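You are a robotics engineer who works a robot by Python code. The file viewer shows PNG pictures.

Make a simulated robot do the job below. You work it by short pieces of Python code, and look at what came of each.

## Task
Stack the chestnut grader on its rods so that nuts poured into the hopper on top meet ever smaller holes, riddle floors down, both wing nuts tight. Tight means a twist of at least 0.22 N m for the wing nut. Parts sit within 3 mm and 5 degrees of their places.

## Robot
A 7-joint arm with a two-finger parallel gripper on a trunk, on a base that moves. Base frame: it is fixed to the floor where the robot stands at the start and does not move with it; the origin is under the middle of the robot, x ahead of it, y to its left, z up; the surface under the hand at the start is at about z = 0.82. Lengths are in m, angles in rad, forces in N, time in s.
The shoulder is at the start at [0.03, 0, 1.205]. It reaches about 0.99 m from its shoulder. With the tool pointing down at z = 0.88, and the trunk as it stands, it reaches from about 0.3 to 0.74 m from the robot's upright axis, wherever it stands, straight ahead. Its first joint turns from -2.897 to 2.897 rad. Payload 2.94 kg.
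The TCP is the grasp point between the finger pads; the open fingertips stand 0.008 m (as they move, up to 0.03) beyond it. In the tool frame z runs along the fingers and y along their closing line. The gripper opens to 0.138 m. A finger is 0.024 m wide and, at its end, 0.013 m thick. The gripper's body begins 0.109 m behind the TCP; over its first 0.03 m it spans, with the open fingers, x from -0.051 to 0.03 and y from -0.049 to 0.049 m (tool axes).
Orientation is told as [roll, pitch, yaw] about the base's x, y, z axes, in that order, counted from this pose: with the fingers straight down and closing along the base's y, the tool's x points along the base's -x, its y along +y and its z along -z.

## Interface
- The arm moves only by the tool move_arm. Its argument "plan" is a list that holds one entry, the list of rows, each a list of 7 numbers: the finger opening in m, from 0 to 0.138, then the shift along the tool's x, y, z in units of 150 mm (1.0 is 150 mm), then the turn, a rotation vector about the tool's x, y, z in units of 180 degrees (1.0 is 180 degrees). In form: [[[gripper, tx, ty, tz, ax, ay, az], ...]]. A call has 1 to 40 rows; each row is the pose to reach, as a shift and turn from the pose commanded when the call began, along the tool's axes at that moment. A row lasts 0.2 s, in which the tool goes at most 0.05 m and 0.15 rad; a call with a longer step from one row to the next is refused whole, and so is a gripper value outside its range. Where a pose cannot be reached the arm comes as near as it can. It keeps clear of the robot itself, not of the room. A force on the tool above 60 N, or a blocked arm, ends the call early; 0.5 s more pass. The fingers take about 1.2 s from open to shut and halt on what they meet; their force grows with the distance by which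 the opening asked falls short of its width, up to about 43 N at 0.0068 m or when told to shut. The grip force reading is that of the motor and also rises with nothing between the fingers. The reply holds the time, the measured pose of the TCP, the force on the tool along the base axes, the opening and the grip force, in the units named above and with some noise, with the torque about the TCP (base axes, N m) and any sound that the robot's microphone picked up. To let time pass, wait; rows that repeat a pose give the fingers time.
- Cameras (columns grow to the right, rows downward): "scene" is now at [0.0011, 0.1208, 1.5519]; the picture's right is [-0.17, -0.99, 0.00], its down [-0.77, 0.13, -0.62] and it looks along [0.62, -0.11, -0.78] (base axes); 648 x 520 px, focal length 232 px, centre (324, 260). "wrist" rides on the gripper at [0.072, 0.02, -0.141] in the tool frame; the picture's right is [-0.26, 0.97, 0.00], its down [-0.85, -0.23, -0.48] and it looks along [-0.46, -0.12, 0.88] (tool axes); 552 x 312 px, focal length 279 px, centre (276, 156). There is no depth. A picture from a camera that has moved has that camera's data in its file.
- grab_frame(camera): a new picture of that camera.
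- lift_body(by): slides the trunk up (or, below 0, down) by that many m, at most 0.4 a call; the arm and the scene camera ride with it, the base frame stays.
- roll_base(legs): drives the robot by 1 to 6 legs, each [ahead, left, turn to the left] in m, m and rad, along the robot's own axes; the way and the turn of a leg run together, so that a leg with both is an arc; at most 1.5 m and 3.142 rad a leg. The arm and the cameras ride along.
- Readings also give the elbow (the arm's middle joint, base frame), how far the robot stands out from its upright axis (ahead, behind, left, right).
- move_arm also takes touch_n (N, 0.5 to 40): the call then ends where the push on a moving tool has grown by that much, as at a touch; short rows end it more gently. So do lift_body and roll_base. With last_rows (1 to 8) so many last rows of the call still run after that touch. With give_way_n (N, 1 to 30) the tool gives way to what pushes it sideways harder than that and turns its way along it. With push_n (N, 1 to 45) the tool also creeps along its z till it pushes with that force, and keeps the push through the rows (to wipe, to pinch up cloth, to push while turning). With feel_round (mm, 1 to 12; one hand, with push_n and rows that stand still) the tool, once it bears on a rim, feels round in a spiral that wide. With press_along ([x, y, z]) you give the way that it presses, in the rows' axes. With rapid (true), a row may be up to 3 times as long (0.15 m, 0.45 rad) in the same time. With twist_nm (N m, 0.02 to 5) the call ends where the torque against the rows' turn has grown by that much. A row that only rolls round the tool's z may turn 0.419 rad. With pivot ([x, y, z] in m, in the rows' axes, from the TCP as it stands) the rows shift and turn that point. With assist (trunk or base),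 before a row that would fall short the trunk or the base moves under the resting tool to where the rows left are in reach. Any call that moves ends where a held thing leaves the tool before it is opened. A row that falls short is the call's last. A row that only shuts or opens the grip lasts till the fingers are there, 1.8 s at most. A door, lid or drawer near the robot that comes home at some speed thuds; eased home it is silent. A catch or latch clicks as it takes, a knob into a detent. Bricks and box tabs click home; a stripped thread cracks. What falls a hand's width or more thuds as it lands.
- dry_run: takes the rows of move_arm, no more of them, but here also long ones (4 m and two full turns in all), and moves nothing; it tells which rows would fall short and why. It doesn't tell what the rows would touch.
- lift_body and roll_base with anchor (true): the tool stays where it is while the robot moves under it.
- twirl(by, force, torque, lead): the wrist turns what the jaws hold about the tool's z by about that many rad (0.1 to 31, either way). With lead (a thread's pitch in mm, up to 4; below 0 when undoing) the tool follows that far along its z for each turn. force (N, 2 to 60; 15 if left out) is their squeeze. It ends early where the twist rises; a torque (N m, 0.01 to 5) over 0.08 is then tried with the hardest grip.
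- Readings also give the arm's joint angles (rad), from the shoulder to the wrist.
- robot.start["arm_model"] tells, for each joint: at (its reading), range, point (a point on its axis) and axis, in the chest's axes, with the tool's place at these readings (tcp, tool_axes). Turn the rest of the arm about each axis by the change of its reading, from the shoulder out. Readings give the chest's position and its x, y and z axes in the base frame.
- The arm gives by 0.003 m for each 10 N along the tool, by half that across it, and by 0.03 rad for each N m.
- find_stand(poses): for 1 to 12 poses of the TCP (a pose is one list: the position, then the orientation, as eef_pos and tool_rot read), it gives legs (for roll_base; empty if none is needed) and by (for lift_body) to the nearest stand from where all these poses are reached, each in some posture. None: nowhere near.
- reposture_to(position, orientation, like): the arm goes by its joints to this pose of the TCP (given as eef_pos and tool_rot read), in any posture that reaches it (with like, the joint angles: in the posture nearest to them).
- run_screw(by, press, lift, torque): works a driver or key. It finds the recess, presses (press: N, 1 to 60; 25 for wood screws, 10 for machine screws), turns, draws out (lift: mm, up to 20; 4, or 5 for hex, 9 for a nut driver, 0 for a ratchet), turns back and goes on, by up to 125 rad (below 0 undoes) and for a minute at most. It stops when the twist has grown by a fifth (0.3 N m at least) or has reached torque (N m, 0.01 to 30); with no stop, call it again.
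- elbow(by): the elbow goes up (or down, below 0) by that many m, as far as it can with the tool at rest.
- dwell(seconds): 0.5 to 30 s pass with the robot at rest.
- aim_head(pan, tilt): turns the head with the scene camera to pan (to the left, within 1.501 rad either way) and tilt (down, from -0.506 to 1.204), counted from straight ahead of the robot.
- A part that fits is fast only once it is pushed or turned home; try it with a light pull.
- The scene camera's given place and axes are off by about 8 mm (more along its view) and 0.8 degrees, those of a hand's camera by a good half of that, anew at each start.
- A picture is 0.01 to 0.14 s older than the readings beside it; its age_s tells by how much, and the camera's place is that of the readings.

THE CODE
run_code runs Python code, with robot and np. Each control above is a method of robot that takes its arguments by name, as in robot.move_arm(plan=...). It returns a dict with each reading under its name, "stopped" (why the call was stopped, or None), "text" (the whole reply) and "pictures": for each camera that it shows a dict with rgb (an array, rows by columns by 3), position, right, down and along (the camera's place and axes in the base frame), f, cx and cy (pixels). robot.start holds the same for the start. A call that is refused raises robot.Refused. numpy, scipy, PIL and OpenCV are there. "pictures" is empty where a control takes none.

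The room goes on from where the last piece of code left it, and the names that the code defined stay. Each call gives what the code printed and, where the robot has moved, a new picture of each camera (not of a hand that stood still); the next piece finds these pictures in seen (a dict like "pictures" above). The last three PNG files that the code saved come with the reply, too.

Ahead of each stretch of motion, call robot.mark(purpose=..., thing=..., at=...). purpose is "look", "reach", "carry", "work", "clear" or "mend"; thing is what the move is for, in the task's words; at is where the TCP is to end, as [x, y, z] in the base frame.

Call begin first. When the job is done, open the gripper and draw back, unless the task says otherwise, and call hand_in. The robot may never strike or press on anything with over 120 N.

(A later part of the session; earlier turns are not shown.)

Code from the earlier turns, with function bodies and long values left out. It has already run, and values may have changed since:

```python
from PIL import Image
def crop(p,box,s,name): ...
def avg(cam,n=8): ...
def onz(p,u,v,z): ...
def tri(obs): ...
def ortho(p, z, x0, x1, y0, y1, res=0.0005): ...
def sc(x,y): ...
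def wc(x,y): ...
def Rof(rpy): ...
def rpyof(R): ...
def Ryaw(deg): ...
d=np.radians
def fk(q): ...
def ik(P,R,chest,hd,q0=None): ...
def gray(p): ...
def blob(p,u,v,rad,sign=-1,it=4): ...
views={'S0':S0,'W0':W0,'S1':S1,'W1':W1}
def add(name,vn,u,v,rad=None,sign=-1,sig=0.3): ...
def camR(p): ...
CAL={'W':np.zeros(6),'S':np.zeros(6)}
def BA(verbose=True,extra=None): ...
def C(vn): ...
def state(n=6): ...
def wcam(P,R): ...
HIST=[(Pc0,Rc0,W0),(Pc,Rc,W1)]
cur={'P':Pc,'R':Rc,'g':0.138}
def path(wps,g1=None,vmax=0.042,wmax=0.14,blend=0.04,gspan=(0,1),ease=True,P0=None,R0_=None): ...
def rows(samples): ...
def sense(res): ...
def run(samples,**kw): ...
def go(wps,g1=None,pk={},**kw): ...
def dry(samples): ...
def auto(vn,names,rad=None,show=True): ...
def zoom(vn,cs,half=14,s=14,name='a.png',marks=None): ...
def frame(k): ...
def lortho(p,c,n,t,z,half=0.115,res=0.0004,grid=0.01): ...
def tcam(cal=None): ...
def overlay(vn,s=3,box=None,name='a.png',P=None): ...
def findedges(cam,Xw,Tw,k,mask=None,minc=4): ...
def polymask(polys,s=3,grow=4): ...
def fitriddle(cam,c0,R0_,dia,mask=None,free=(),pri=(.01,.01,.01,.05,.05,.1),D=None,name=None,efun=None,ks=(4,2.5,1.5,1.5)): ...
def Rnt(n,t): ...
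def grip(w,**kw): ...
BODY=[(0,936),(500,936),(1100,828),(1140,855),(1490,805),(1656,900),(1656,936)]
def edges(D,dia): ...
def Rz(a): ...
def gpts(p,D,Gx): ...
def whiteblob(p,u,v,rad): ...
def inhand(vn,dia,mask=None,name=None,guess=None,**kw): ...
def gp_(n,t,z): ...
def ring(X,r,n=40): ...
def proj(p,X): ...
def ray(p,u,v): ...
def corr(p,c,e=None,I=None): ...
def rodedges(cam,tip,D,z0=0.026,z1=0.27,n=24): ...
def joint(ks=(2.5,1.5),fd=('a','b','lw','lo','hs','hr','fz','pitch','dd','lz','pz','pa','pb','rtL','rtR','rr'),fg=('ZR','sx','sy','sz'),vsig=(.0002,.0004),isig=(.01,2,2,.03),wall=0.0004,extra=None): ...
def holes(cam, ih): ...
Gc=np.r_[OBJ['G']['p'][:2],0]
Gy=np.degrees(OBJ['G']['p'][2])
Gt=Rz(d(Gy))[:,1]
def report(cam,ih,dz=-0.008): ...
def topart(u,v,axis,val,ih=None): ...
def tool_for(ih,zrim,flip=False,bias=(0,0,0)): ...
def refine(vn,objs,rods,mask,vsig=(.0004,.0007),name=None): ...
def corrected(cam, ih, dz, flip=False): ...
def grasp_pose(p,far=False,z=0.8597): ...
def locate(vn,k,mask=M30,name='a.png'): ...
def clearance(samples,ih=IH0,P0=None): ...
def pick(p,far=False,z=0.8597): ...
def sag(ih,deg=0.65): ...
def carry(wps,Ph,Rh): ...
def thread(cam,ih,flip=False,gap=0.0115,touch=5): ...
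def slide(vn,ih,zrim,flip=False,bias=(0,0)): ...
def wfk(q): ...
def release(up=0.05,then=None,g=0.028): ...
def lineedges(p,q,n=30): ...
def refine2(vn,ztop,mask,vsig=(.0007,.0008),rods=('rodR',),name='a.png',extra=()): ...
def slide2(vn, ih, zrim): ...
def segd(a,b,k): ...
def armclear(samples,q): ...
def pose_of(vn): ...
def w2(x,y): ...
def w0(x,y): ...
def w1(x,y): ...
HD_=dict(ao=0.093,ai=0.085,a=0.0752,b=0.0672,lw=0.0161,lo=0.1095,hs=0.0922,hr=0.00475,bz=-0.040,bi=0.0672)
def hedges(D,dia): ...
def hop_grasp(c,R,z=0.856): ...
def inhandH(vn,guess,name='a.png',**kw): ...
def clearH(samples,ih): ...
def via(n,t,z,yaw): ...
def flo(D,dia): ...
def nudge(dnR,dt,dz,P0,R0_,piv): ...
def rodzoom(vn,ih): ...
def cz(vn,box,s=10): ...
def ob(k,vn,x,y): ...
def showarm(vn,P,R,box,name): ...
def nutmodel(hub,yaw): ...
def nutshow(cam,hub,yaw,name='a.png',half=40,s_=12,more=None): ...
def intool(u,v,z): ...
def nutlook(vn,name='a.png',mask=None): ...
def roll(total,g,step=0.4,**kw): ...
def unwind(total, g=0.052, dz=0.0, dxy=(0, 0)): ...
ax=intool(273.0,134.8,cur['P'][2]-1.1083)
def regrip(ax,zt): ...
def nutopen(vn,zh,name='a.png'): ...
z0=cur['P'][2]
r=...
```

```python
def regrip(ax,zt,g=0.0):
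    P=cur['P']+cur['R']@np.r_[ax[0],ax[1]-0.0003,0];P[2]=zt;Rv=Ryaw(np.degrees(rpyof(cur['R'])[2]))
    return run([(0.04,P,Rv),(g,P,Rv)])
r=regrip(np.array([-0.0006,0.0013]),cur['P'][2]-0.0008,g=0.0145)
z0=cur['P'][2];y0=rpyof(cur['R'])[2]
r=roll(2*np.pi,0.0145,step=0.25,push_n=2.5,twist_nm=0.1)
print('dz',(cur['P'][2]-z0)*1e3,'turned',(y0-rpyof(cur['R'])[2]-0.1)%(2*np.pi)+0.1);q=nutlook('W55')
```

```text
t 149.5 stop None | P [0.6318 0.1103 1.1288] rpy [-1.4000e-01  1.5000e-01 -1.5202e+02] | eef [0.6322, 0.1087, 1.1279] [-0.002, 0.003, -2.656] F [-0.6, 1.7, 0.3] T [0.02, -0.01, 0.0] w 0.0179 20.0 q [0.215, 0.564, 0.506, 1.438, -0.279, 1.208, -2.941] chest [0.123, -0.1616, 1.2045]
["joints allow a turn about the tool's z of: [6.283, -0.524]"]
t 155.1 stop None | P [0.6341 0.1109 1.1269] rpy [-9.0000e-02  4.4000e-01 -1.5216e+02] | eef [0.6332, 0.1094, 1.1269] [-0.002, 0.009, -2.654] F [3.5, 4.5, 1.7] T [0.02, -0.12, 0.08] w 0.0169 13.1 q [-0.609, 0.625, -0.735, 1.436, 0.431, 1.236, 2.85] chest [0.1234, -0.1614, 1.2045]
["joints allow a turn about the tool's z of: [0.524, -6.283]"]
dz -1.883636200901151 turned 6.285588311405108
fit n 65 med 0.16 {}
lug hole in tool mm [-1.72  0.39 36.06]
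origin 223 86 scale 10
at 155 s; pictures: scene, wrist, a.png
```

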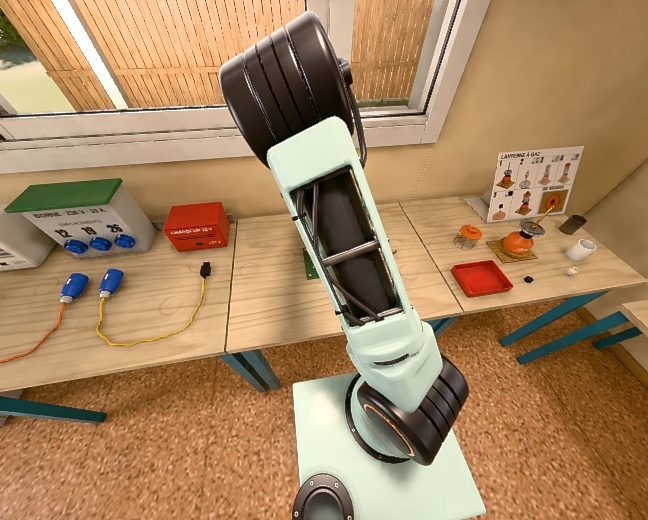

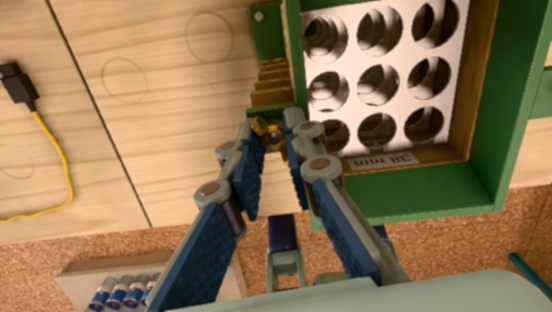

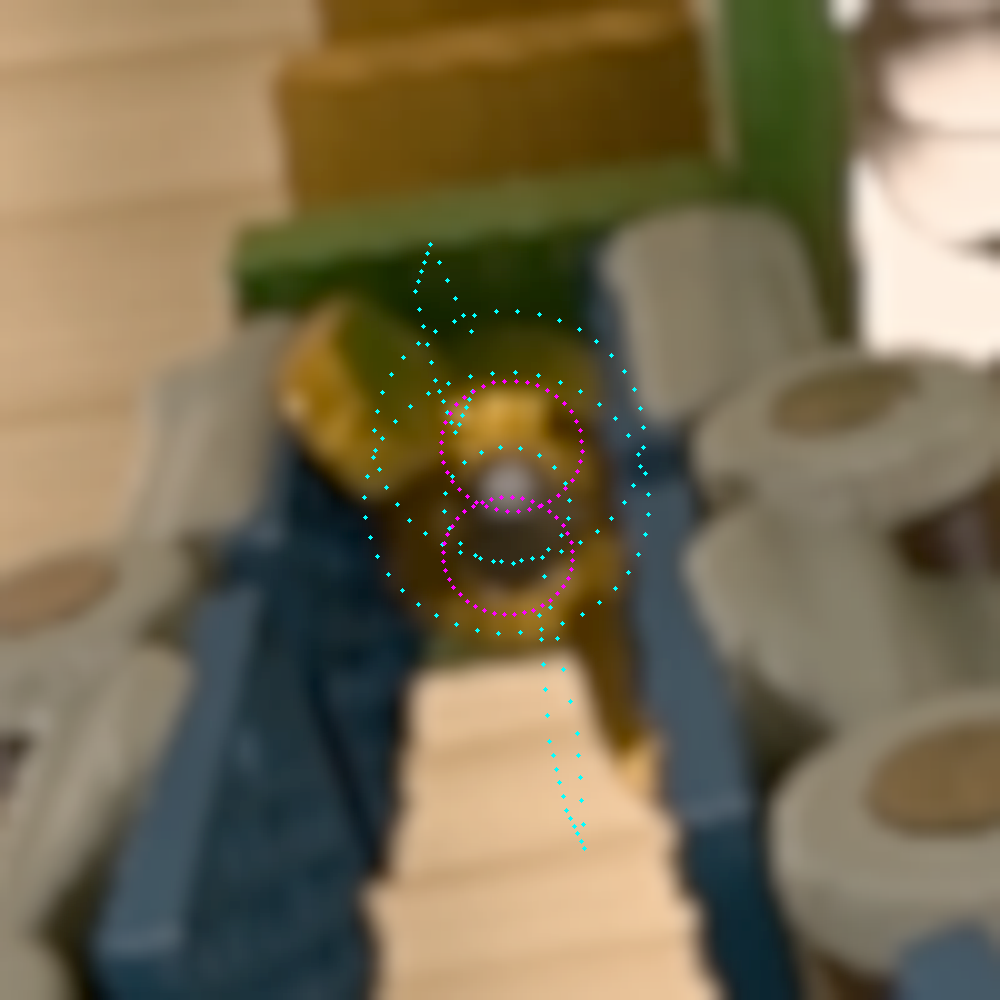

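```python
r=unwind(np.pi+0.40,dz=0.003);q=nutopen('W56',0.0107)
```

```text
t 158.6 stop None | P [0.6319 0.107  1.1277] rpy [-0.38 -0.18 50.95] | eef [0.6305, 0.1079, 1.1278] [-0.007, -0.005, 0.89] F [0.3, 0.3, 0.1] T [0.01, 0.02, -0.02] w 0.0523 0.1 q [-0.122, 0.517, 0.01, 1.443, -0.01, 1.176, -0.389] chest [0.1231, -0.1616, 1.2045]
["joints allow a turn about the tool's z of: [4.014, -3.316]"]
fit n 98 med 0.23 {}
lug hole in tool mm [-2.87 -0.63 38.23]
origin 236 101 scale 14
at 159 s; pictures: scene, wrist, a.png
```

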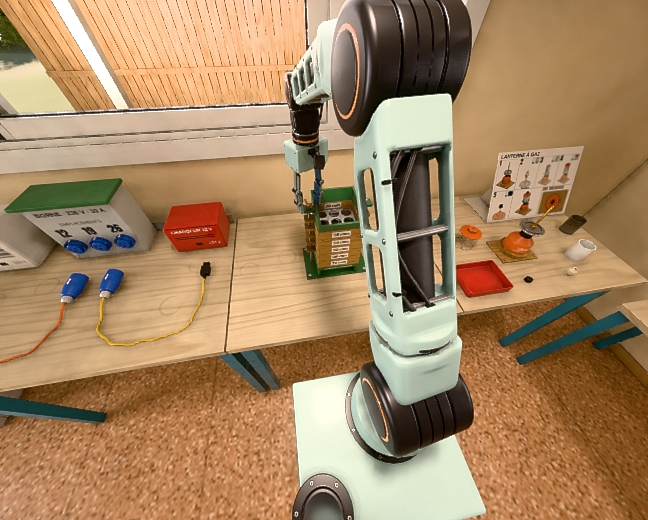

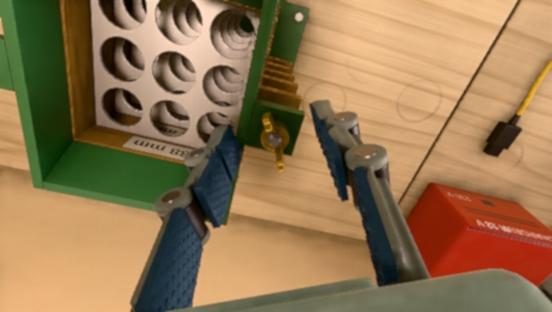

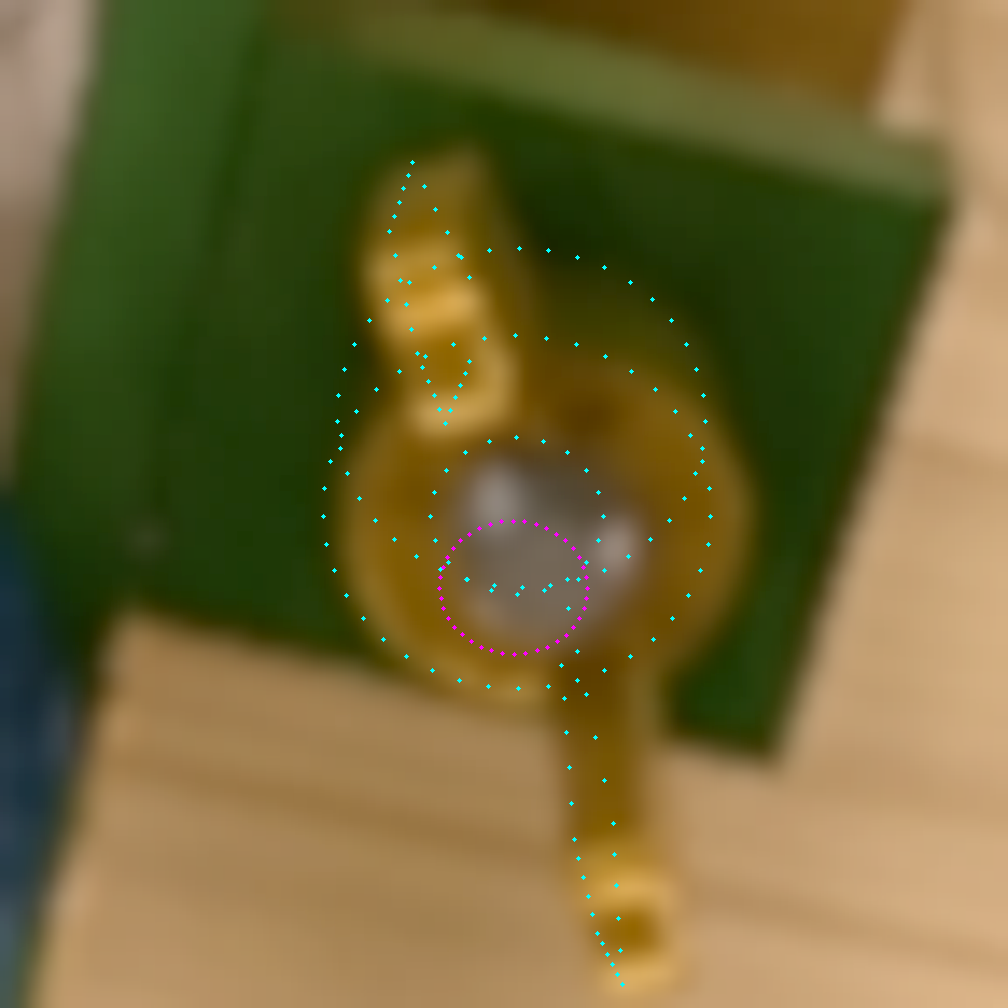

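```python
ax=intool(236+548/14,101+532/14,0.0272);print(ax*1e3)
r=regrip(ax*0.85,cur['P'][2]-0.0005,g=0.0)
z0=cur['P'][2];y0=rpyof(cur['R'])[2]
r=roll(2.8,0.0,step=0.07,twist_nm=0.28)
print('dz',(cur['P'][2]-z0)*1e3,'turned',(y0-rpyof(cur['R'])[2]+0.1)%(2*np.pi)-0.1);q=nutlook('W57');print(r['text'])
```

```text
[-3.8909528   0.52593052 27.2       ]
t 159.5 stop None | P [0.6329 0.1101 1.1276] rpy [ 0.25 -0.17 51.06] | eef [0.634, 0.1094, 1.1273] [0.005, -0.004, 0.892] F [1.4, 1.0, -0.6] T [0.03, 0.0, -0.04] w 0.018 43.0 q [-0.119, 0.529, 0.014, 1.424, -0.002, 1.187, -0.396] chest [0.1233, -0.1616, 1.2045]
["joints allow a turn about the tool's z of: [4.014, -3.316]"]
t 167.9 stop None | P [0.6326 0.1093 1.1268] rpy [  -0.4    -0.39 -109.5 ] | eef [0.6339, 0.1099, 1.1262] [-0.006, -0.006, -1.911] F [-2.4, -4.3, 0.9] T [-0.11, 0.12, 0.01] w 0.018 43.0 q [-0.508, 0.593, -0.572, 1.421, 0.326, 1.232, 2.178] chest [0.1229, -0.1622, 1.2048]
["joints allow a turn about the tool's z of: [1.222, -6.109]"]
dz -0.7900848253143966 turned 2.802317760403672
fit n 129 med 0.19 {}
lug hole in tool mm [-0.52  0.94 37.12]
origin 223 86 scale 10
time_s: 167.9
eef_pos: [0.6339, 0.1099, 1.1262]
tool_rot: [-0.006, -0.006, -1.911]
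contact_force: [-2.4, -4.3, 0.9]
ft_torque: [-0.11, 0.12, 0.01]
gripper_width: 0.018
grasp_force: 43.0
joint angles: [-0.508, 0.593, -0.572, 1.421, 0.326, 1.232, 2.178]
elbow: [0.3121, 0.0099, 1.4865]
joints allow a turn about the tool's z of: [1.222, -6.109]
trunk travel left (down, up): [-0.425, 0.029]
robot x, y, heading: [0.1257, -0.1627, 0.363]
stands out: [0.659, 0.283, 0.283, 0.283]
chest position: [0.1229, -0.1622, 1.2048]
chest axes: [[0.9343, 0.3566, 0.0004], [-0.3566, 0.9343, 0.0004], [-0.0002, -0.0005, 1.0]]
head pan, tilt: [-0.173, 0.897]
at 168 s; pictures: scene, wrist, a.png
```

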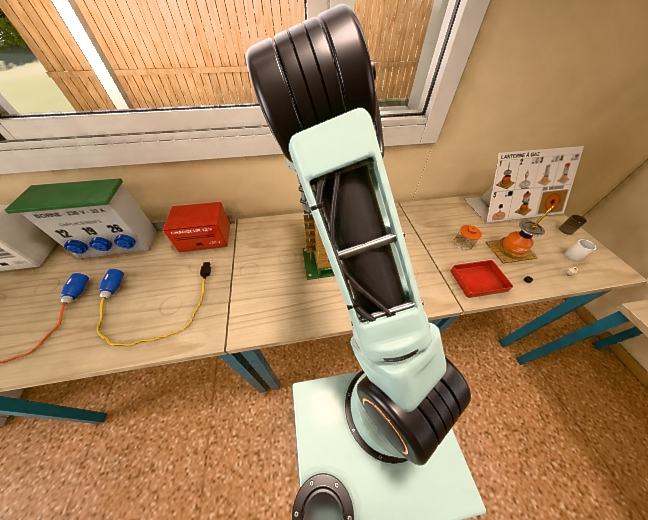

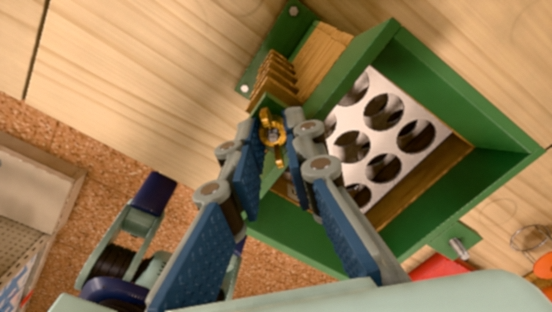

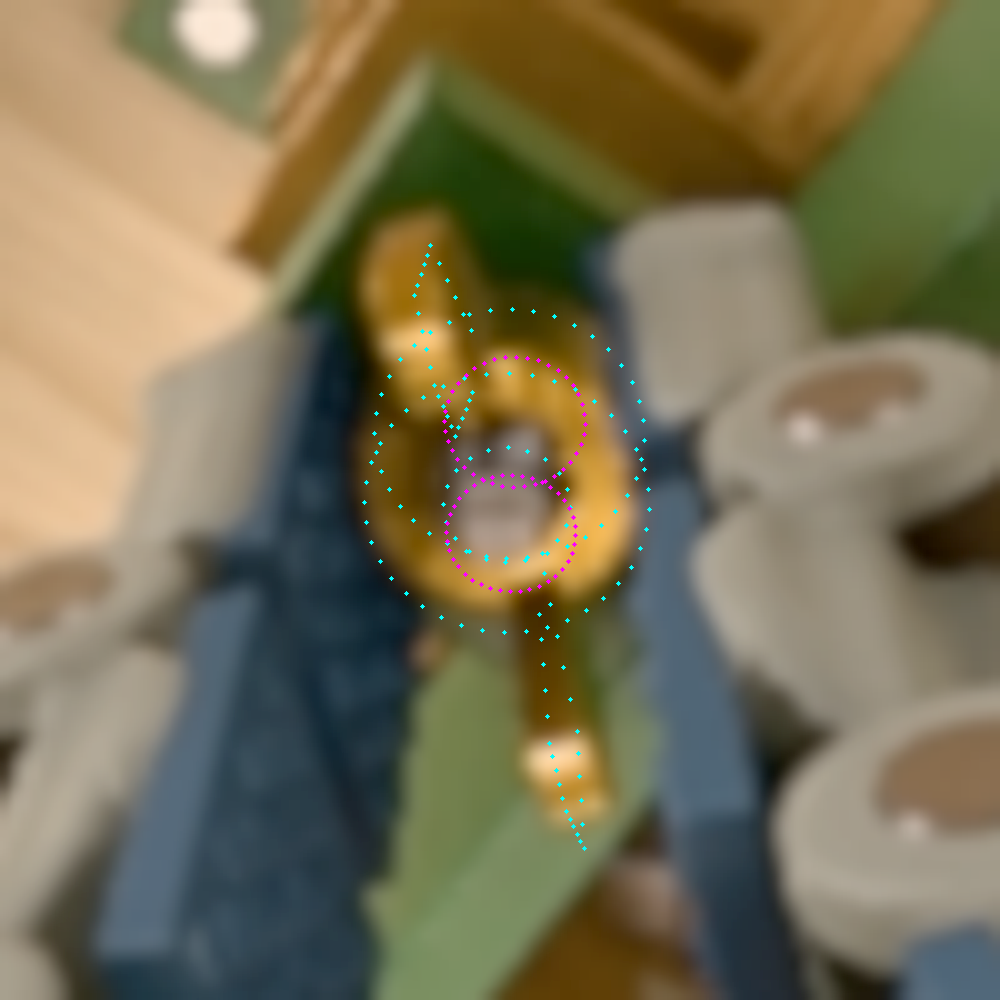

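```python
q=nutlook('W58')
Image.fromarray(views['W58']['rgb'].astype(np.uint8)).resize((1104,624),Image.LANCZOS).save('b.png')
print(HIST[-1][0],rpyof(HIST[-1][1]))
```

```text
fit n 128 med 0.18 {}
lug hole in tool mm [-0.52  0.93 37.09]
origin 223 86 scale 10
[0.6339 0.1099 1.1262] [-0.006 -0.006 -1.911]
at 168 s; pictures: a.png, b.png
```

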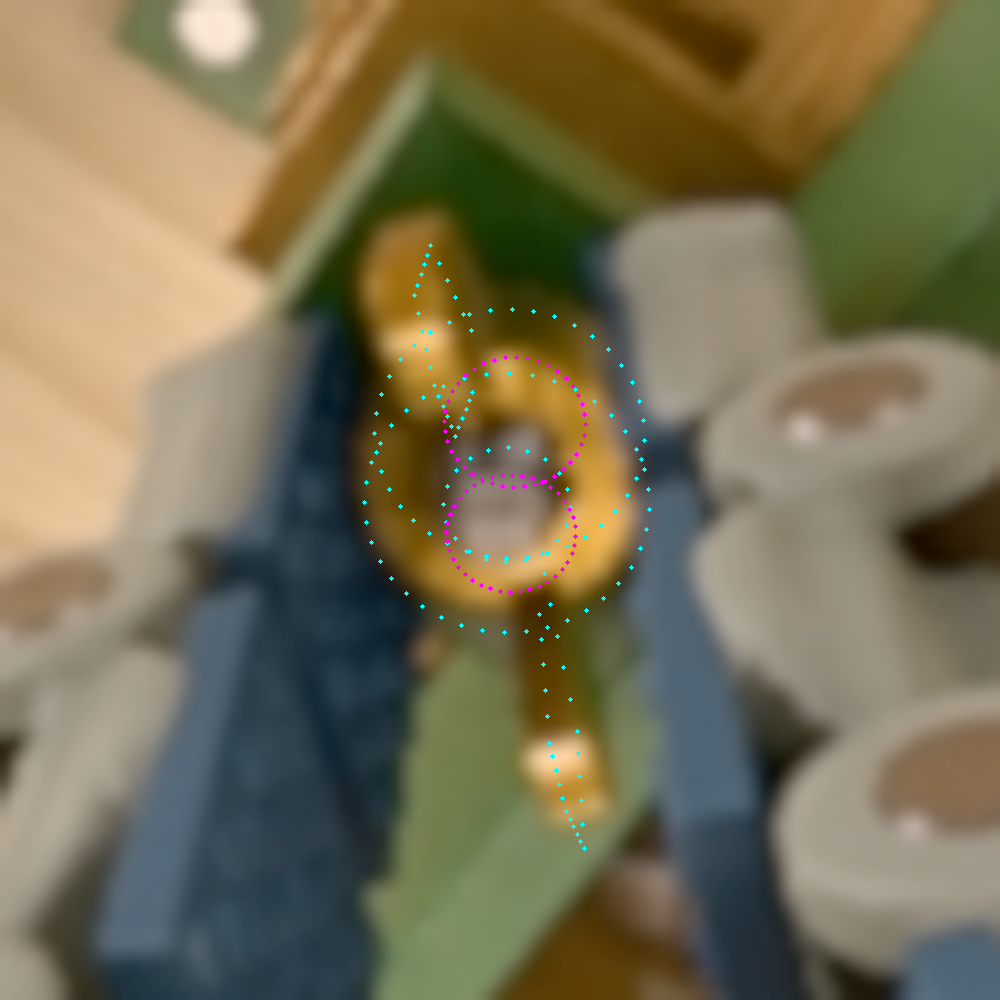

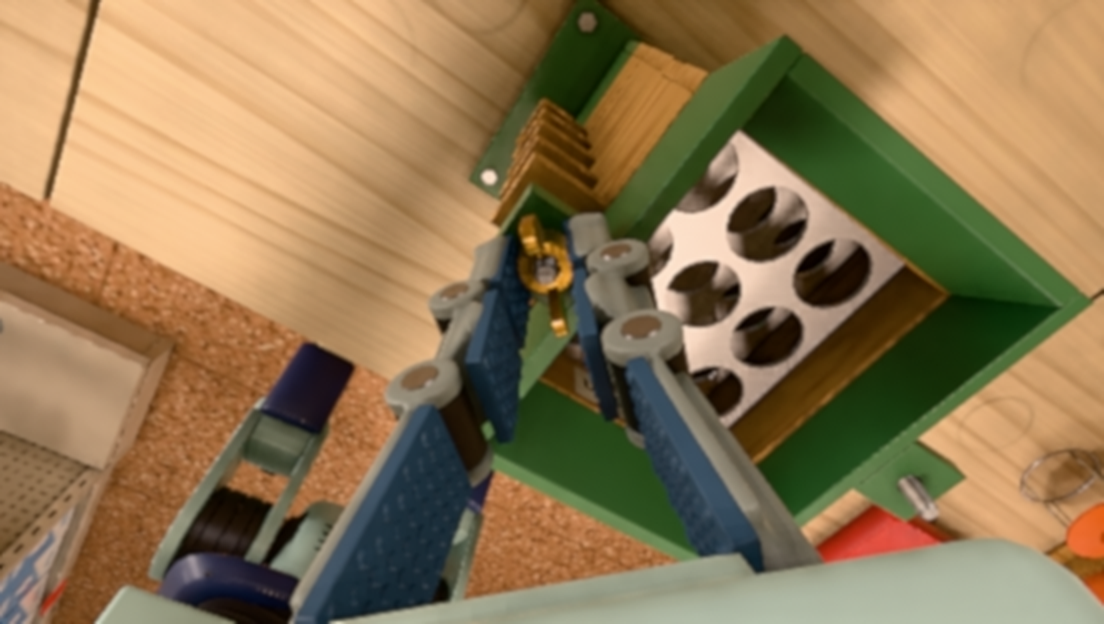

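```python
print([j['range'] for j in robot.start['arm_model']['joints']] if 'joints' in robot.start['arm_model'] else robot.start['arm_model'])
r=robot.dry_run(plan=[[[0,0,0,0,0,0,0.9/np.pi]]]);print(r['text'][:800])
```

```text
{'at': [-0.40474, 0.04974, -0.36669, 1.65579, 0.01798, 1.4392, 0.03595], 'range': [[-2.86234, 2.86234], [-1.46608, 2.05949], [-2.56563, 2.56563], [0.03491, 2.56563], [-2.86234, 2.86234], [-2.00713, 2.00713], [-3.00197, 3.00197]], 'point': [[0.03, 0.0, -0.14], [0.03, 0.0, 0.0], [0.0349, 0.0021, 0.1079], [0.0806, 0.0083, 0.358], [0.196, 0.0131, 0.3772], [0.4318, 0.0216, 0.346], [0.4318, 0.0216, 0.276]], 'axis': [[0.0, 0.0, -1.0], [-0.3937, 0.9192, 0.0], [0.0457, 0.0196, 0.9988], [-0.0383, 0.9991, -0.0178], [0.9907, 0.0356, -0.1311], [-0.036, 0.9994, 0.0], [0.0001, 0.0, -1.0]], 'slides': [False, False, False, False, False, False, False], 'tcp': [0.4318, 0.0216, 0.074], 'tool_axes': [[-1.0, 0.0, -0.0001], [0.0, 1.0, 0.0], [0.0001, 0.0, -1.0]]}
every row is in reach
at 168 s; pictures: scene, wrist
```

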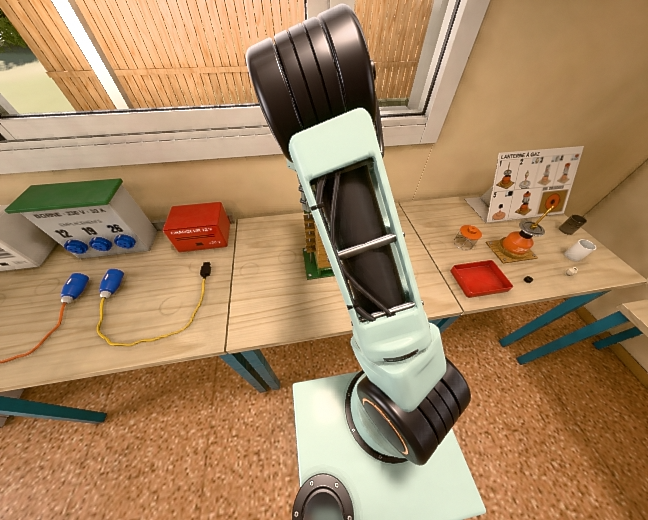

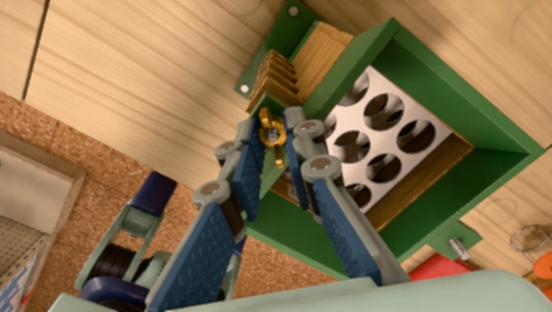

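```python
robot.mark(purpose='work',thing='wing nut',at=cur['P'].tolist())
r=roll(0.72,0.0,step=0.08,twist_nm=0.28)
print(r['text'][-400:])
```

```text
t 170.0 stop None | P [0.6316 0.1092 1.1262] rpy [  -0.27   -0.5  -150.5 ] | eef [0.6327, 0.1088, 1.1271] [-0.003, -0.007, -2.629] F [-5.2, -6.7, 1.5] T [-0.1, 0.04, 0.11] w 0.018 42.6 q [-0.593, 0.632, -0.719, 1.422, 0.424, 1.255, 2.829] chest [0.1233, -0.161, 1.2053]
["joints allow a turn about the tool's z of: [0.524, -6.283]"]
.255, 2.829]
elbow: [0.3047, 0.0264, 1.4832]
joints allow a turn about the tool's z of: [0.524, -6.283]
trunk travel left (down, up): [-0.425, 0.029]
robot x, y, heading: [0.1257, -0.1627, 0.363]
stands out: [0.672, 0.283, 0.283, 0.283]
chest position: [0.1233, -0.161, 1.2053]
chest axes: [[0.9342, 0.3566, 0.0007], [-0.3566, 0.9342, 0.0005], [-0.0005, -0.0007, 1.0]]
head pan, tilt: [-0.173, 0.897]
at 170 s; pictures: scene, wrist
```

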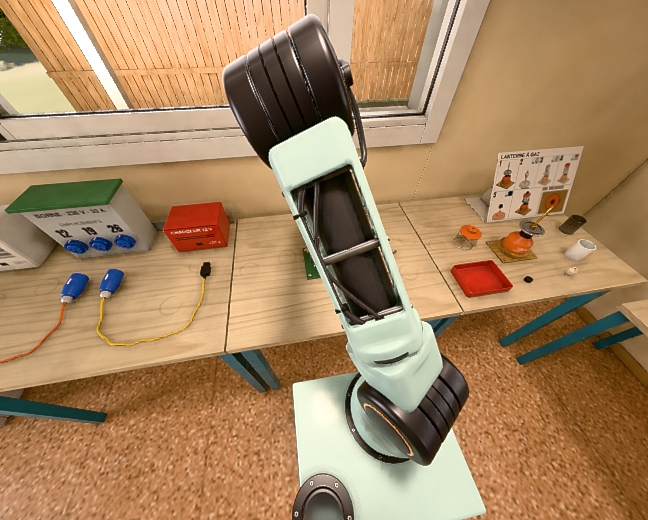

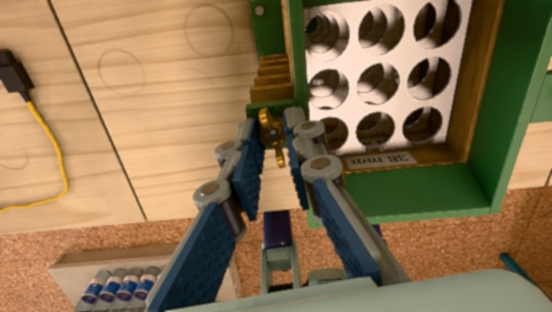

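```python
r=robot.grab_frame(camera='wrist');print(r.keys())
T=[];F=[]
for i in range(12):
    r=robot.grab_frame(camera='wrist')
    if 'ft_torque' in r: T.append(r['ft_torque']);F.append(r['contact_force'])
print(np.array(T),np.mean(T,0) if T else None,np.mean(F,0) if F else None)
q=nutlook('W59')
```

```text
dict_keys(['stopped', 'text', 'taken', 'pictures'])
[] None None
fit n 65 med 0.18 {}
lug hole in tool mm [-0.23  0.8  35.62]
origin 223 86 scale 10
at 170 s; pictures: a.png
```

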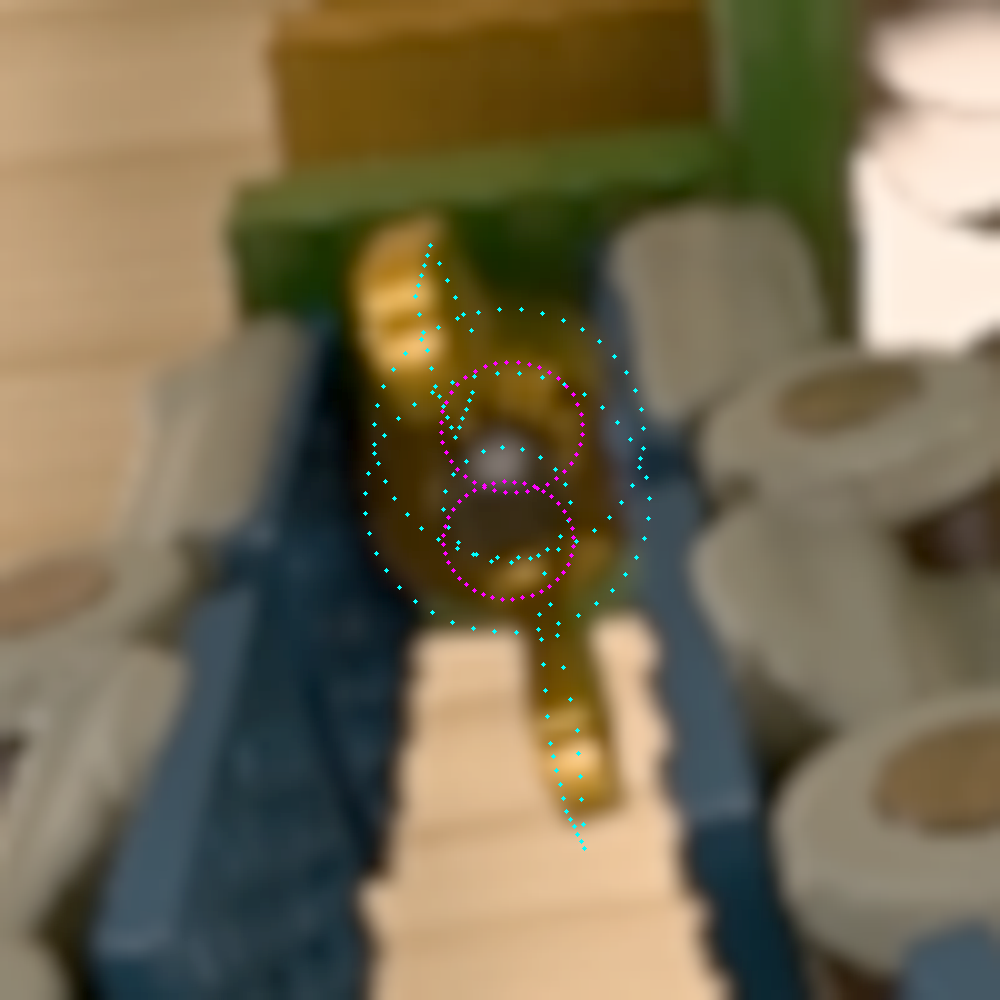

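```python
r=roll(0.45,0.0,step=0.045,twist_nm=0.2)
print(r['text'][:600])
```

```text
t 172.2 stop None | P [0.6347 0.1106 1.1268] rpy [  -0.3    -0.36 -176.47] | eef [0.6348, 0.1092, 1.127] [-0.005, -0.005, -3.081] F [0.8, -4.0, -0.5] T [-0.05, 0.0, 0.04] w 0.0167 42.9 q [-0.841, 0.906, -1.29, 1.421, 0.869, 1.454, 3.007] chest [0.124, -0.1618, 1.2055]
["joints allow a turn about the tool's z of: [0.0, -6.283]"]
time_s: 172.2
eef_pos: [0.6348, 0.1092, 1.127]
tool_rot: [-0.005, -0.005, -3.081]
contact_force: [0.8, -4.0, -0.5]
ft_torque: [-0.05, 0.0, 0.04]
gripper_width: 0.0167
grasp_force: 42.9
joint angles: [-0.841, 0.906, -1.29, 1.421, 0.869, 1.454, 3.007]
elbow: [0.2836, 0.1078, 1.4201]
joints allow a turn about the tool's z of: [0.0, -6.283]
trunk travel left (down, up): [-0.425, 0.029]
robot x, y, heading: [0.1257, -0.1627, 0.363]
stands out: [0.663, 0.283, 0.283, 0.283]
chest position: [0.124, -0.1618, 1.2055]
chest axes: [[0.9343, 0.3565, -0.0003], [-0.3565, 0.9343, 0.0001], [0.0003, 0.0, 1.0]]
at 172 s; pictures: scene, wrist
```

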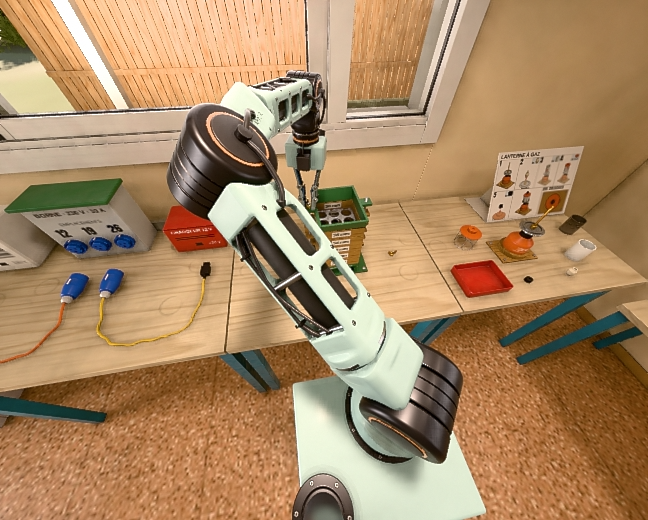

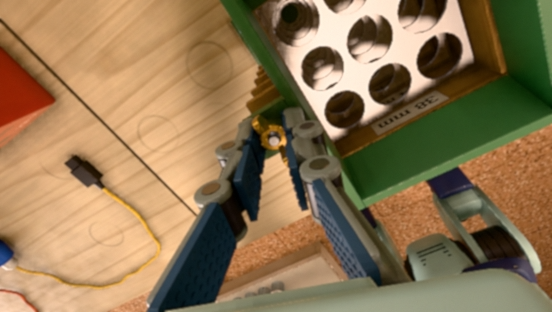

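```python
q=nutlook('W60')
r=robot.grab_frame(camera='scene');p=r['pictures']['scene']
im=avg('scene')['rgb'].astype(np.uint8);Image.fromarray(im[150:290,280:420]).resize((980,980),Image.BICUBIC).save('b.png')
```

```text
fit n 47 med 0.11 {}
lug hole in tool mm [-3.04  0.34 38.02]
origin 223 86 scale 10
at 172 s; pictures: a.png, b.png
```

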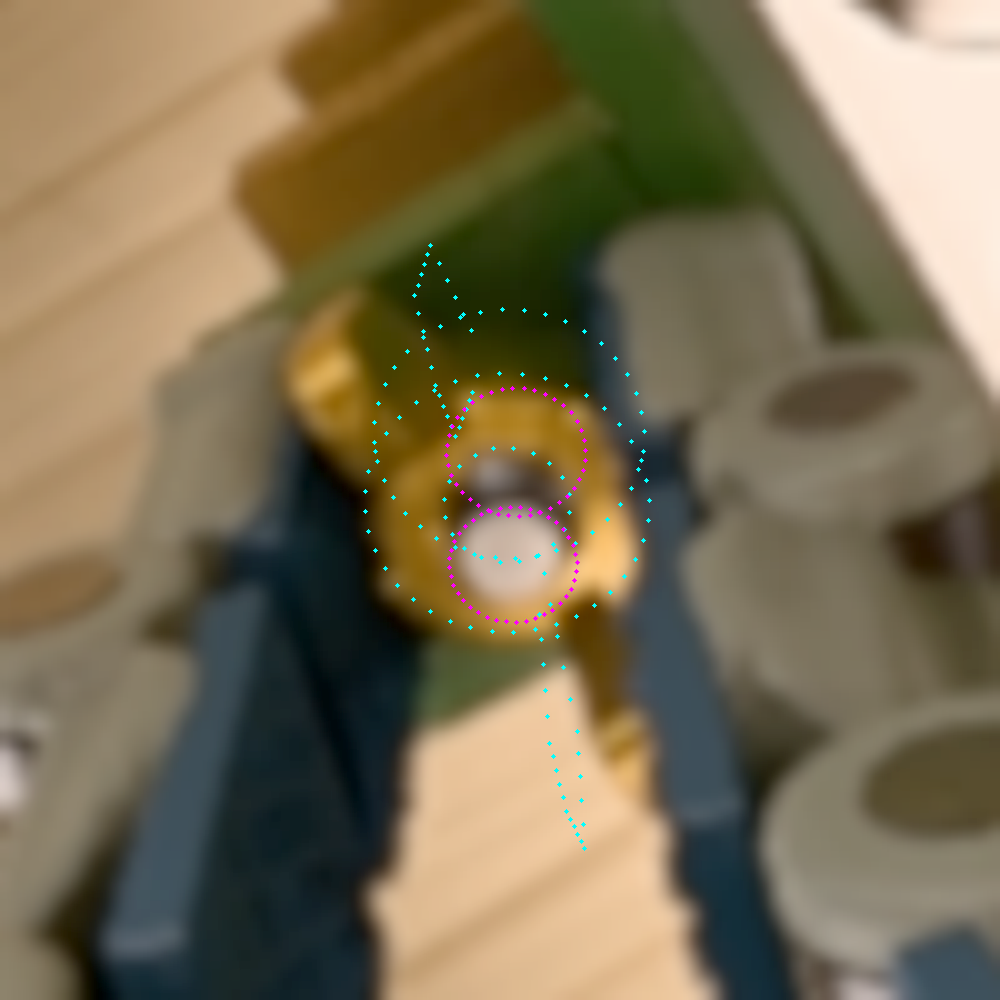

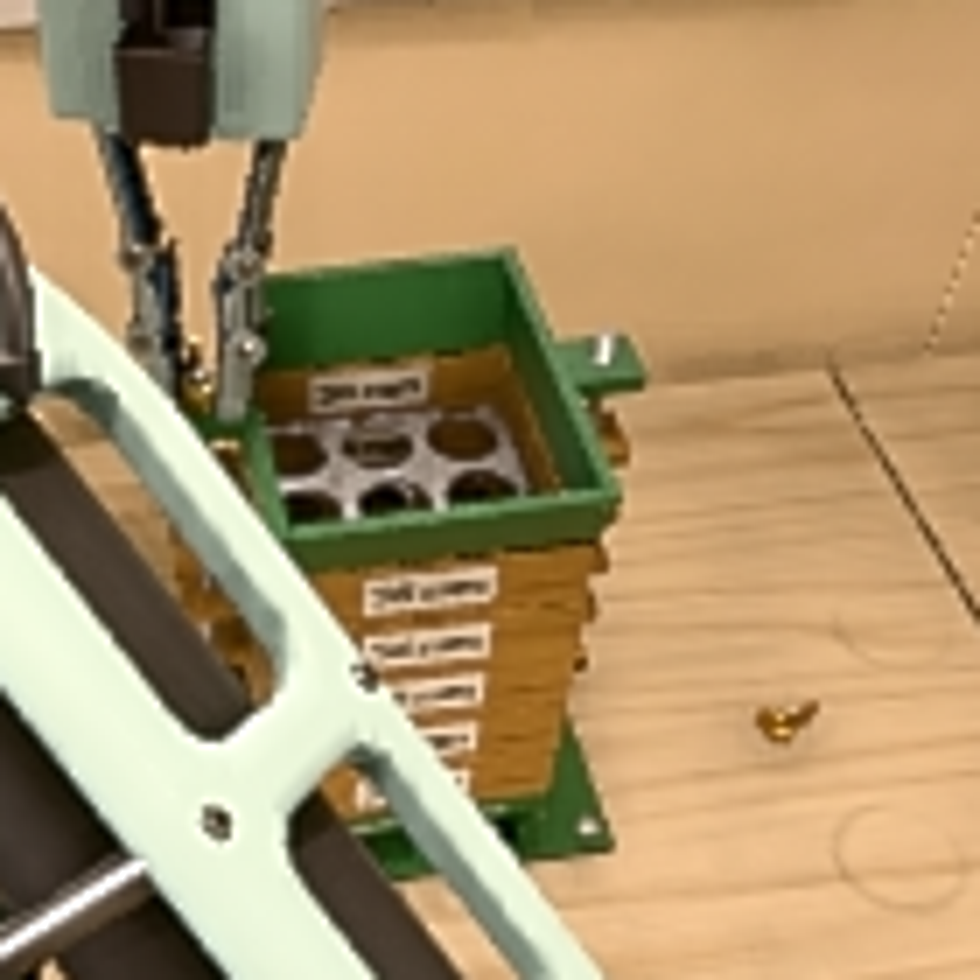

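```python
robot.mark(purpose='work',thing='wing nut',at=[0.6322,0.1095,1.1275])
r=unwind(np.pi,dz=0.003,dxy=(-0.002,-0.001))
q=nutopen('W61',0.0105)
```

```text
t 175.9 stop None | P [0.6327 0.1103 1.1304] rpy [0.06 0.11 3.69] | eef [0.6316, 0.1096, 1.1312] [-0.001, 0.005, 0.063] F [0.8, -0.1, 0.7] T [0.01, 0.03, 0.01] w 0.0516 0.0 q [-0.567, 0.607, -0.667, 1.424, 0.382, 1.244, 0.166] chest [0.1218, -0.1606, 1.2057]
["joints allow a turn about the tool's z of: [3.142, -3.491]"]
fit n 188 med 0.19 {}
lug hole in tool mm [-2.14 -0.34 41.83]
origin 237 98 scale 14
at 176 s; pictures: scene, wrist, a.png
```

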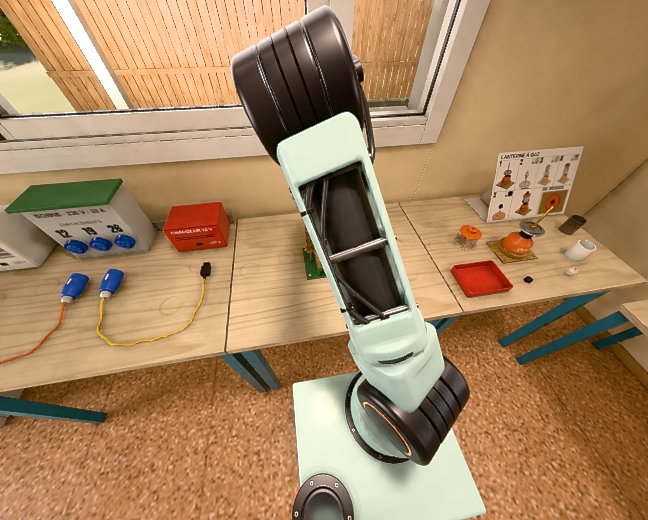

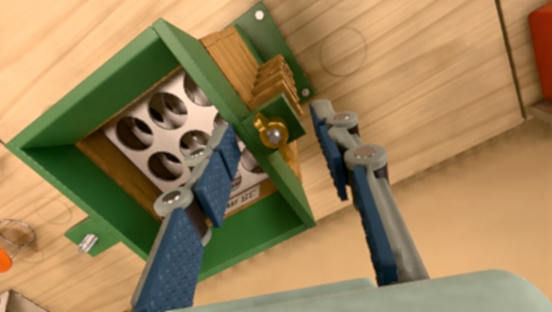

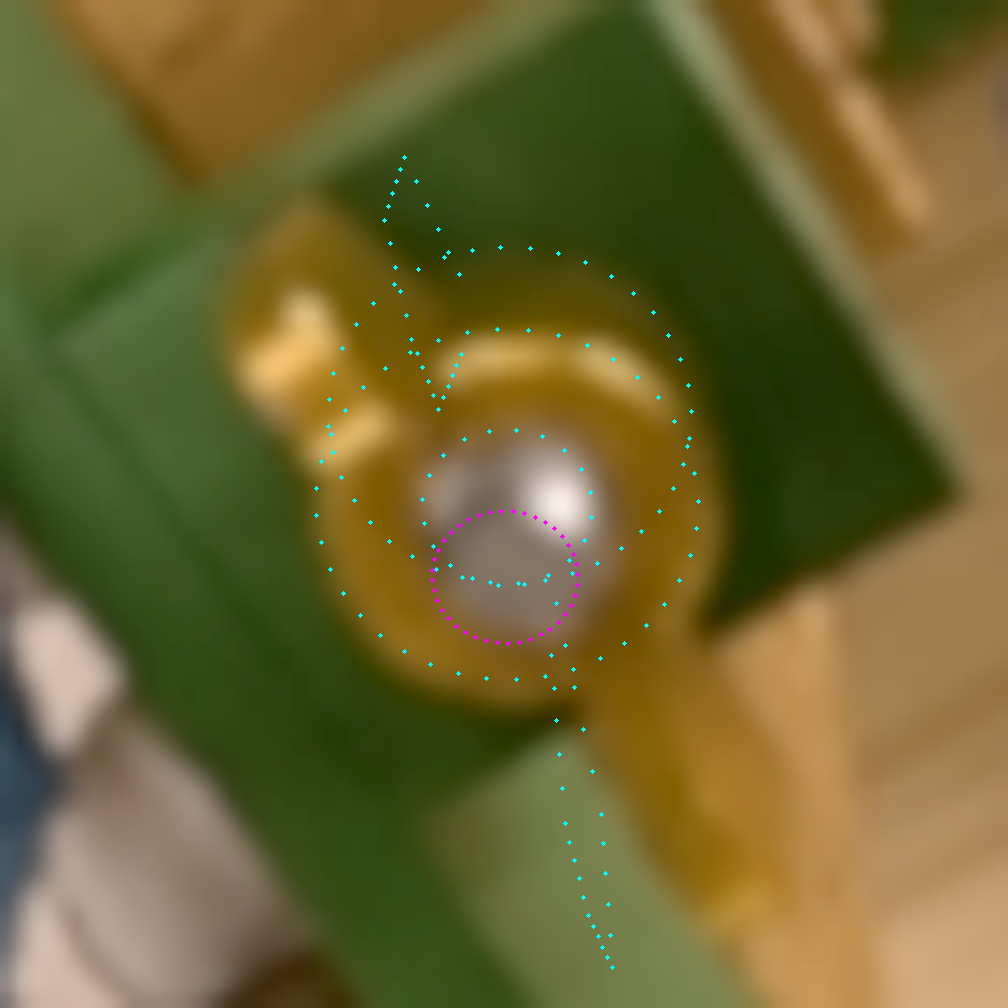

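```python
r=regrip((-0.0026,0.0008),1.1263)
q=nutlook('W62')
```

```text
t 176.8 stop None | P [0.6348 0.1094 1.1277] rpy [0.07 0.16 3.68] | eef [0.6351, 0.1102, 1.1273] [-0.001, 0.007, 0.063] F [0.4, 1.2, 0.1] T [-0.05, 0.05, 0.02] w 0.0167 40.0 q [-0.56, 0.618, -0.663, 1.419, 0.387, 1.241, 0.162] chest [0.1217, -0.1606, 1.2057]
["joints allow a turn about the tool's z of: [3.142, -3.491]"]
fit n 103 med 0.29 {}
lug hole in tool mm [ 0.4   0.35 36.53]
origin 223 86 scale 10
at 177 s; pictures: scene, wrist, a.png
```

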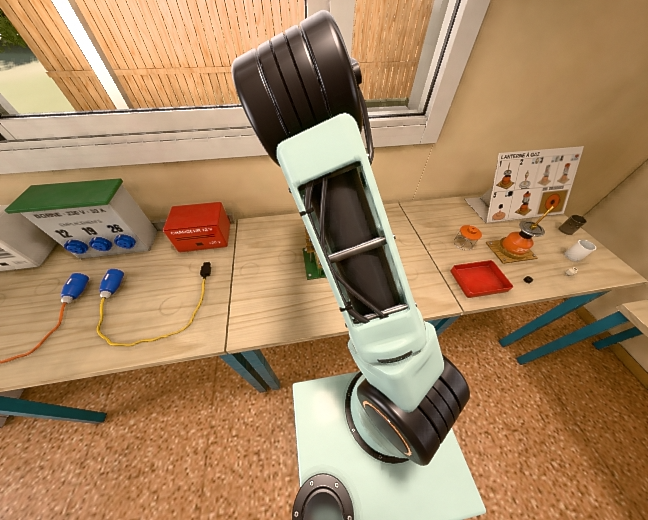

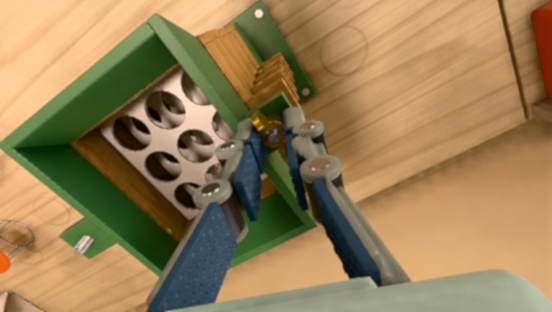

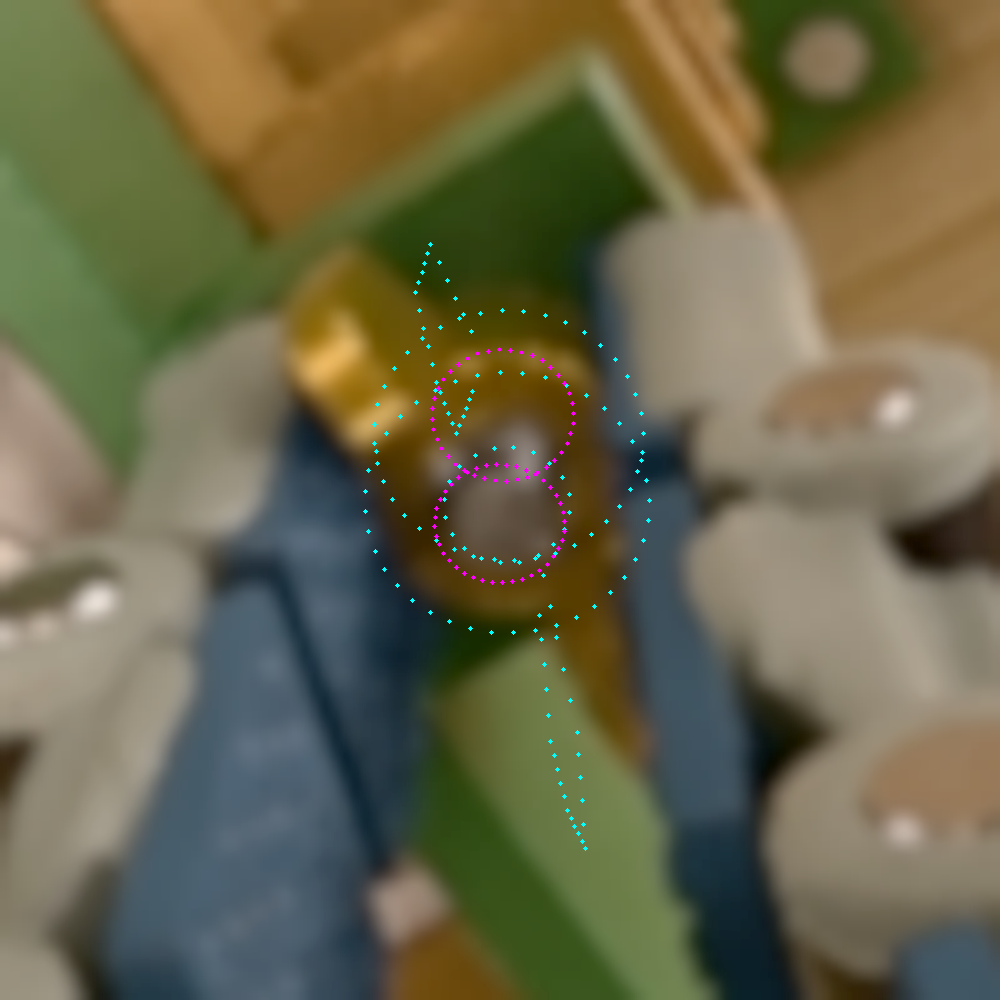

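```python
r=roll(2.4,0.0,step=0.06,twist_nm=0.3)
print(r['text'][:600])
q=nutlook('W63')
```

```text
t 184.0 stop stopped in row 27: the torque grew by the amount asked; the commanded pose is now the measured one | P [0.6332 0.1084 1.1271] rpy [ -0.44  -0.33 -85.9 ] | eef [0.6339, 0.1075, 1.1268] [-0.008, -0.005, -1.499] F [-0.3, -2.8, -0.4] T [-0.06, -0.03, -0.02] w 0.0167 42.7 q [-0.737, 0.733, -0.991, 1.419, 0.611, 1.325, 1.58] chest [0.1242, -0.162, 1.2047]
["joints allow a turn about the tool's z of: [1.571, -5.061]", 'stopped in row 27: the torque grew by the amount asked; the commanded pose is now the measured one']
time_s: 184.0
eef_pos: [0.6339, 0.1075, 1.1268]
tool_rot: [-0.008, -0.005, -1.499]
contact_force: [-0.3, -2.8, -0.4]
ft_torque: [-0.06, -0.03, -0.02]
gripper_width: 0.0167
grasp_force: 42.7
joint angles: [-0.737, 0.733, -0.991, 1.419, 0.611, 1.325, 1.58]
elbow: [0.2914, 0.0645, 1.4587]
joints allow a turn about the tool's z of: [1.571, -5.061]
trunk travel left (down, up): [-0.424, 0.029]
robot x, y, heading: [0.1258, -0.1627, 0.363]
stands out: [0.636, 0.283, 0.283, 0.283]
chest position: [0.1242, -0.162, 1.2047]
chest axes: [[0.9343, 0.3566, 0.0001], [-0.3566, 0.9343, 0.0003], [0.0001, -0.00
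fit n 68 med 0.21 {}
lug hole in tool mm [-0.43 -0.19 38.98]
origin 223 86 scale 10
at 184 s; pictures: scene, wrist, a.png
```

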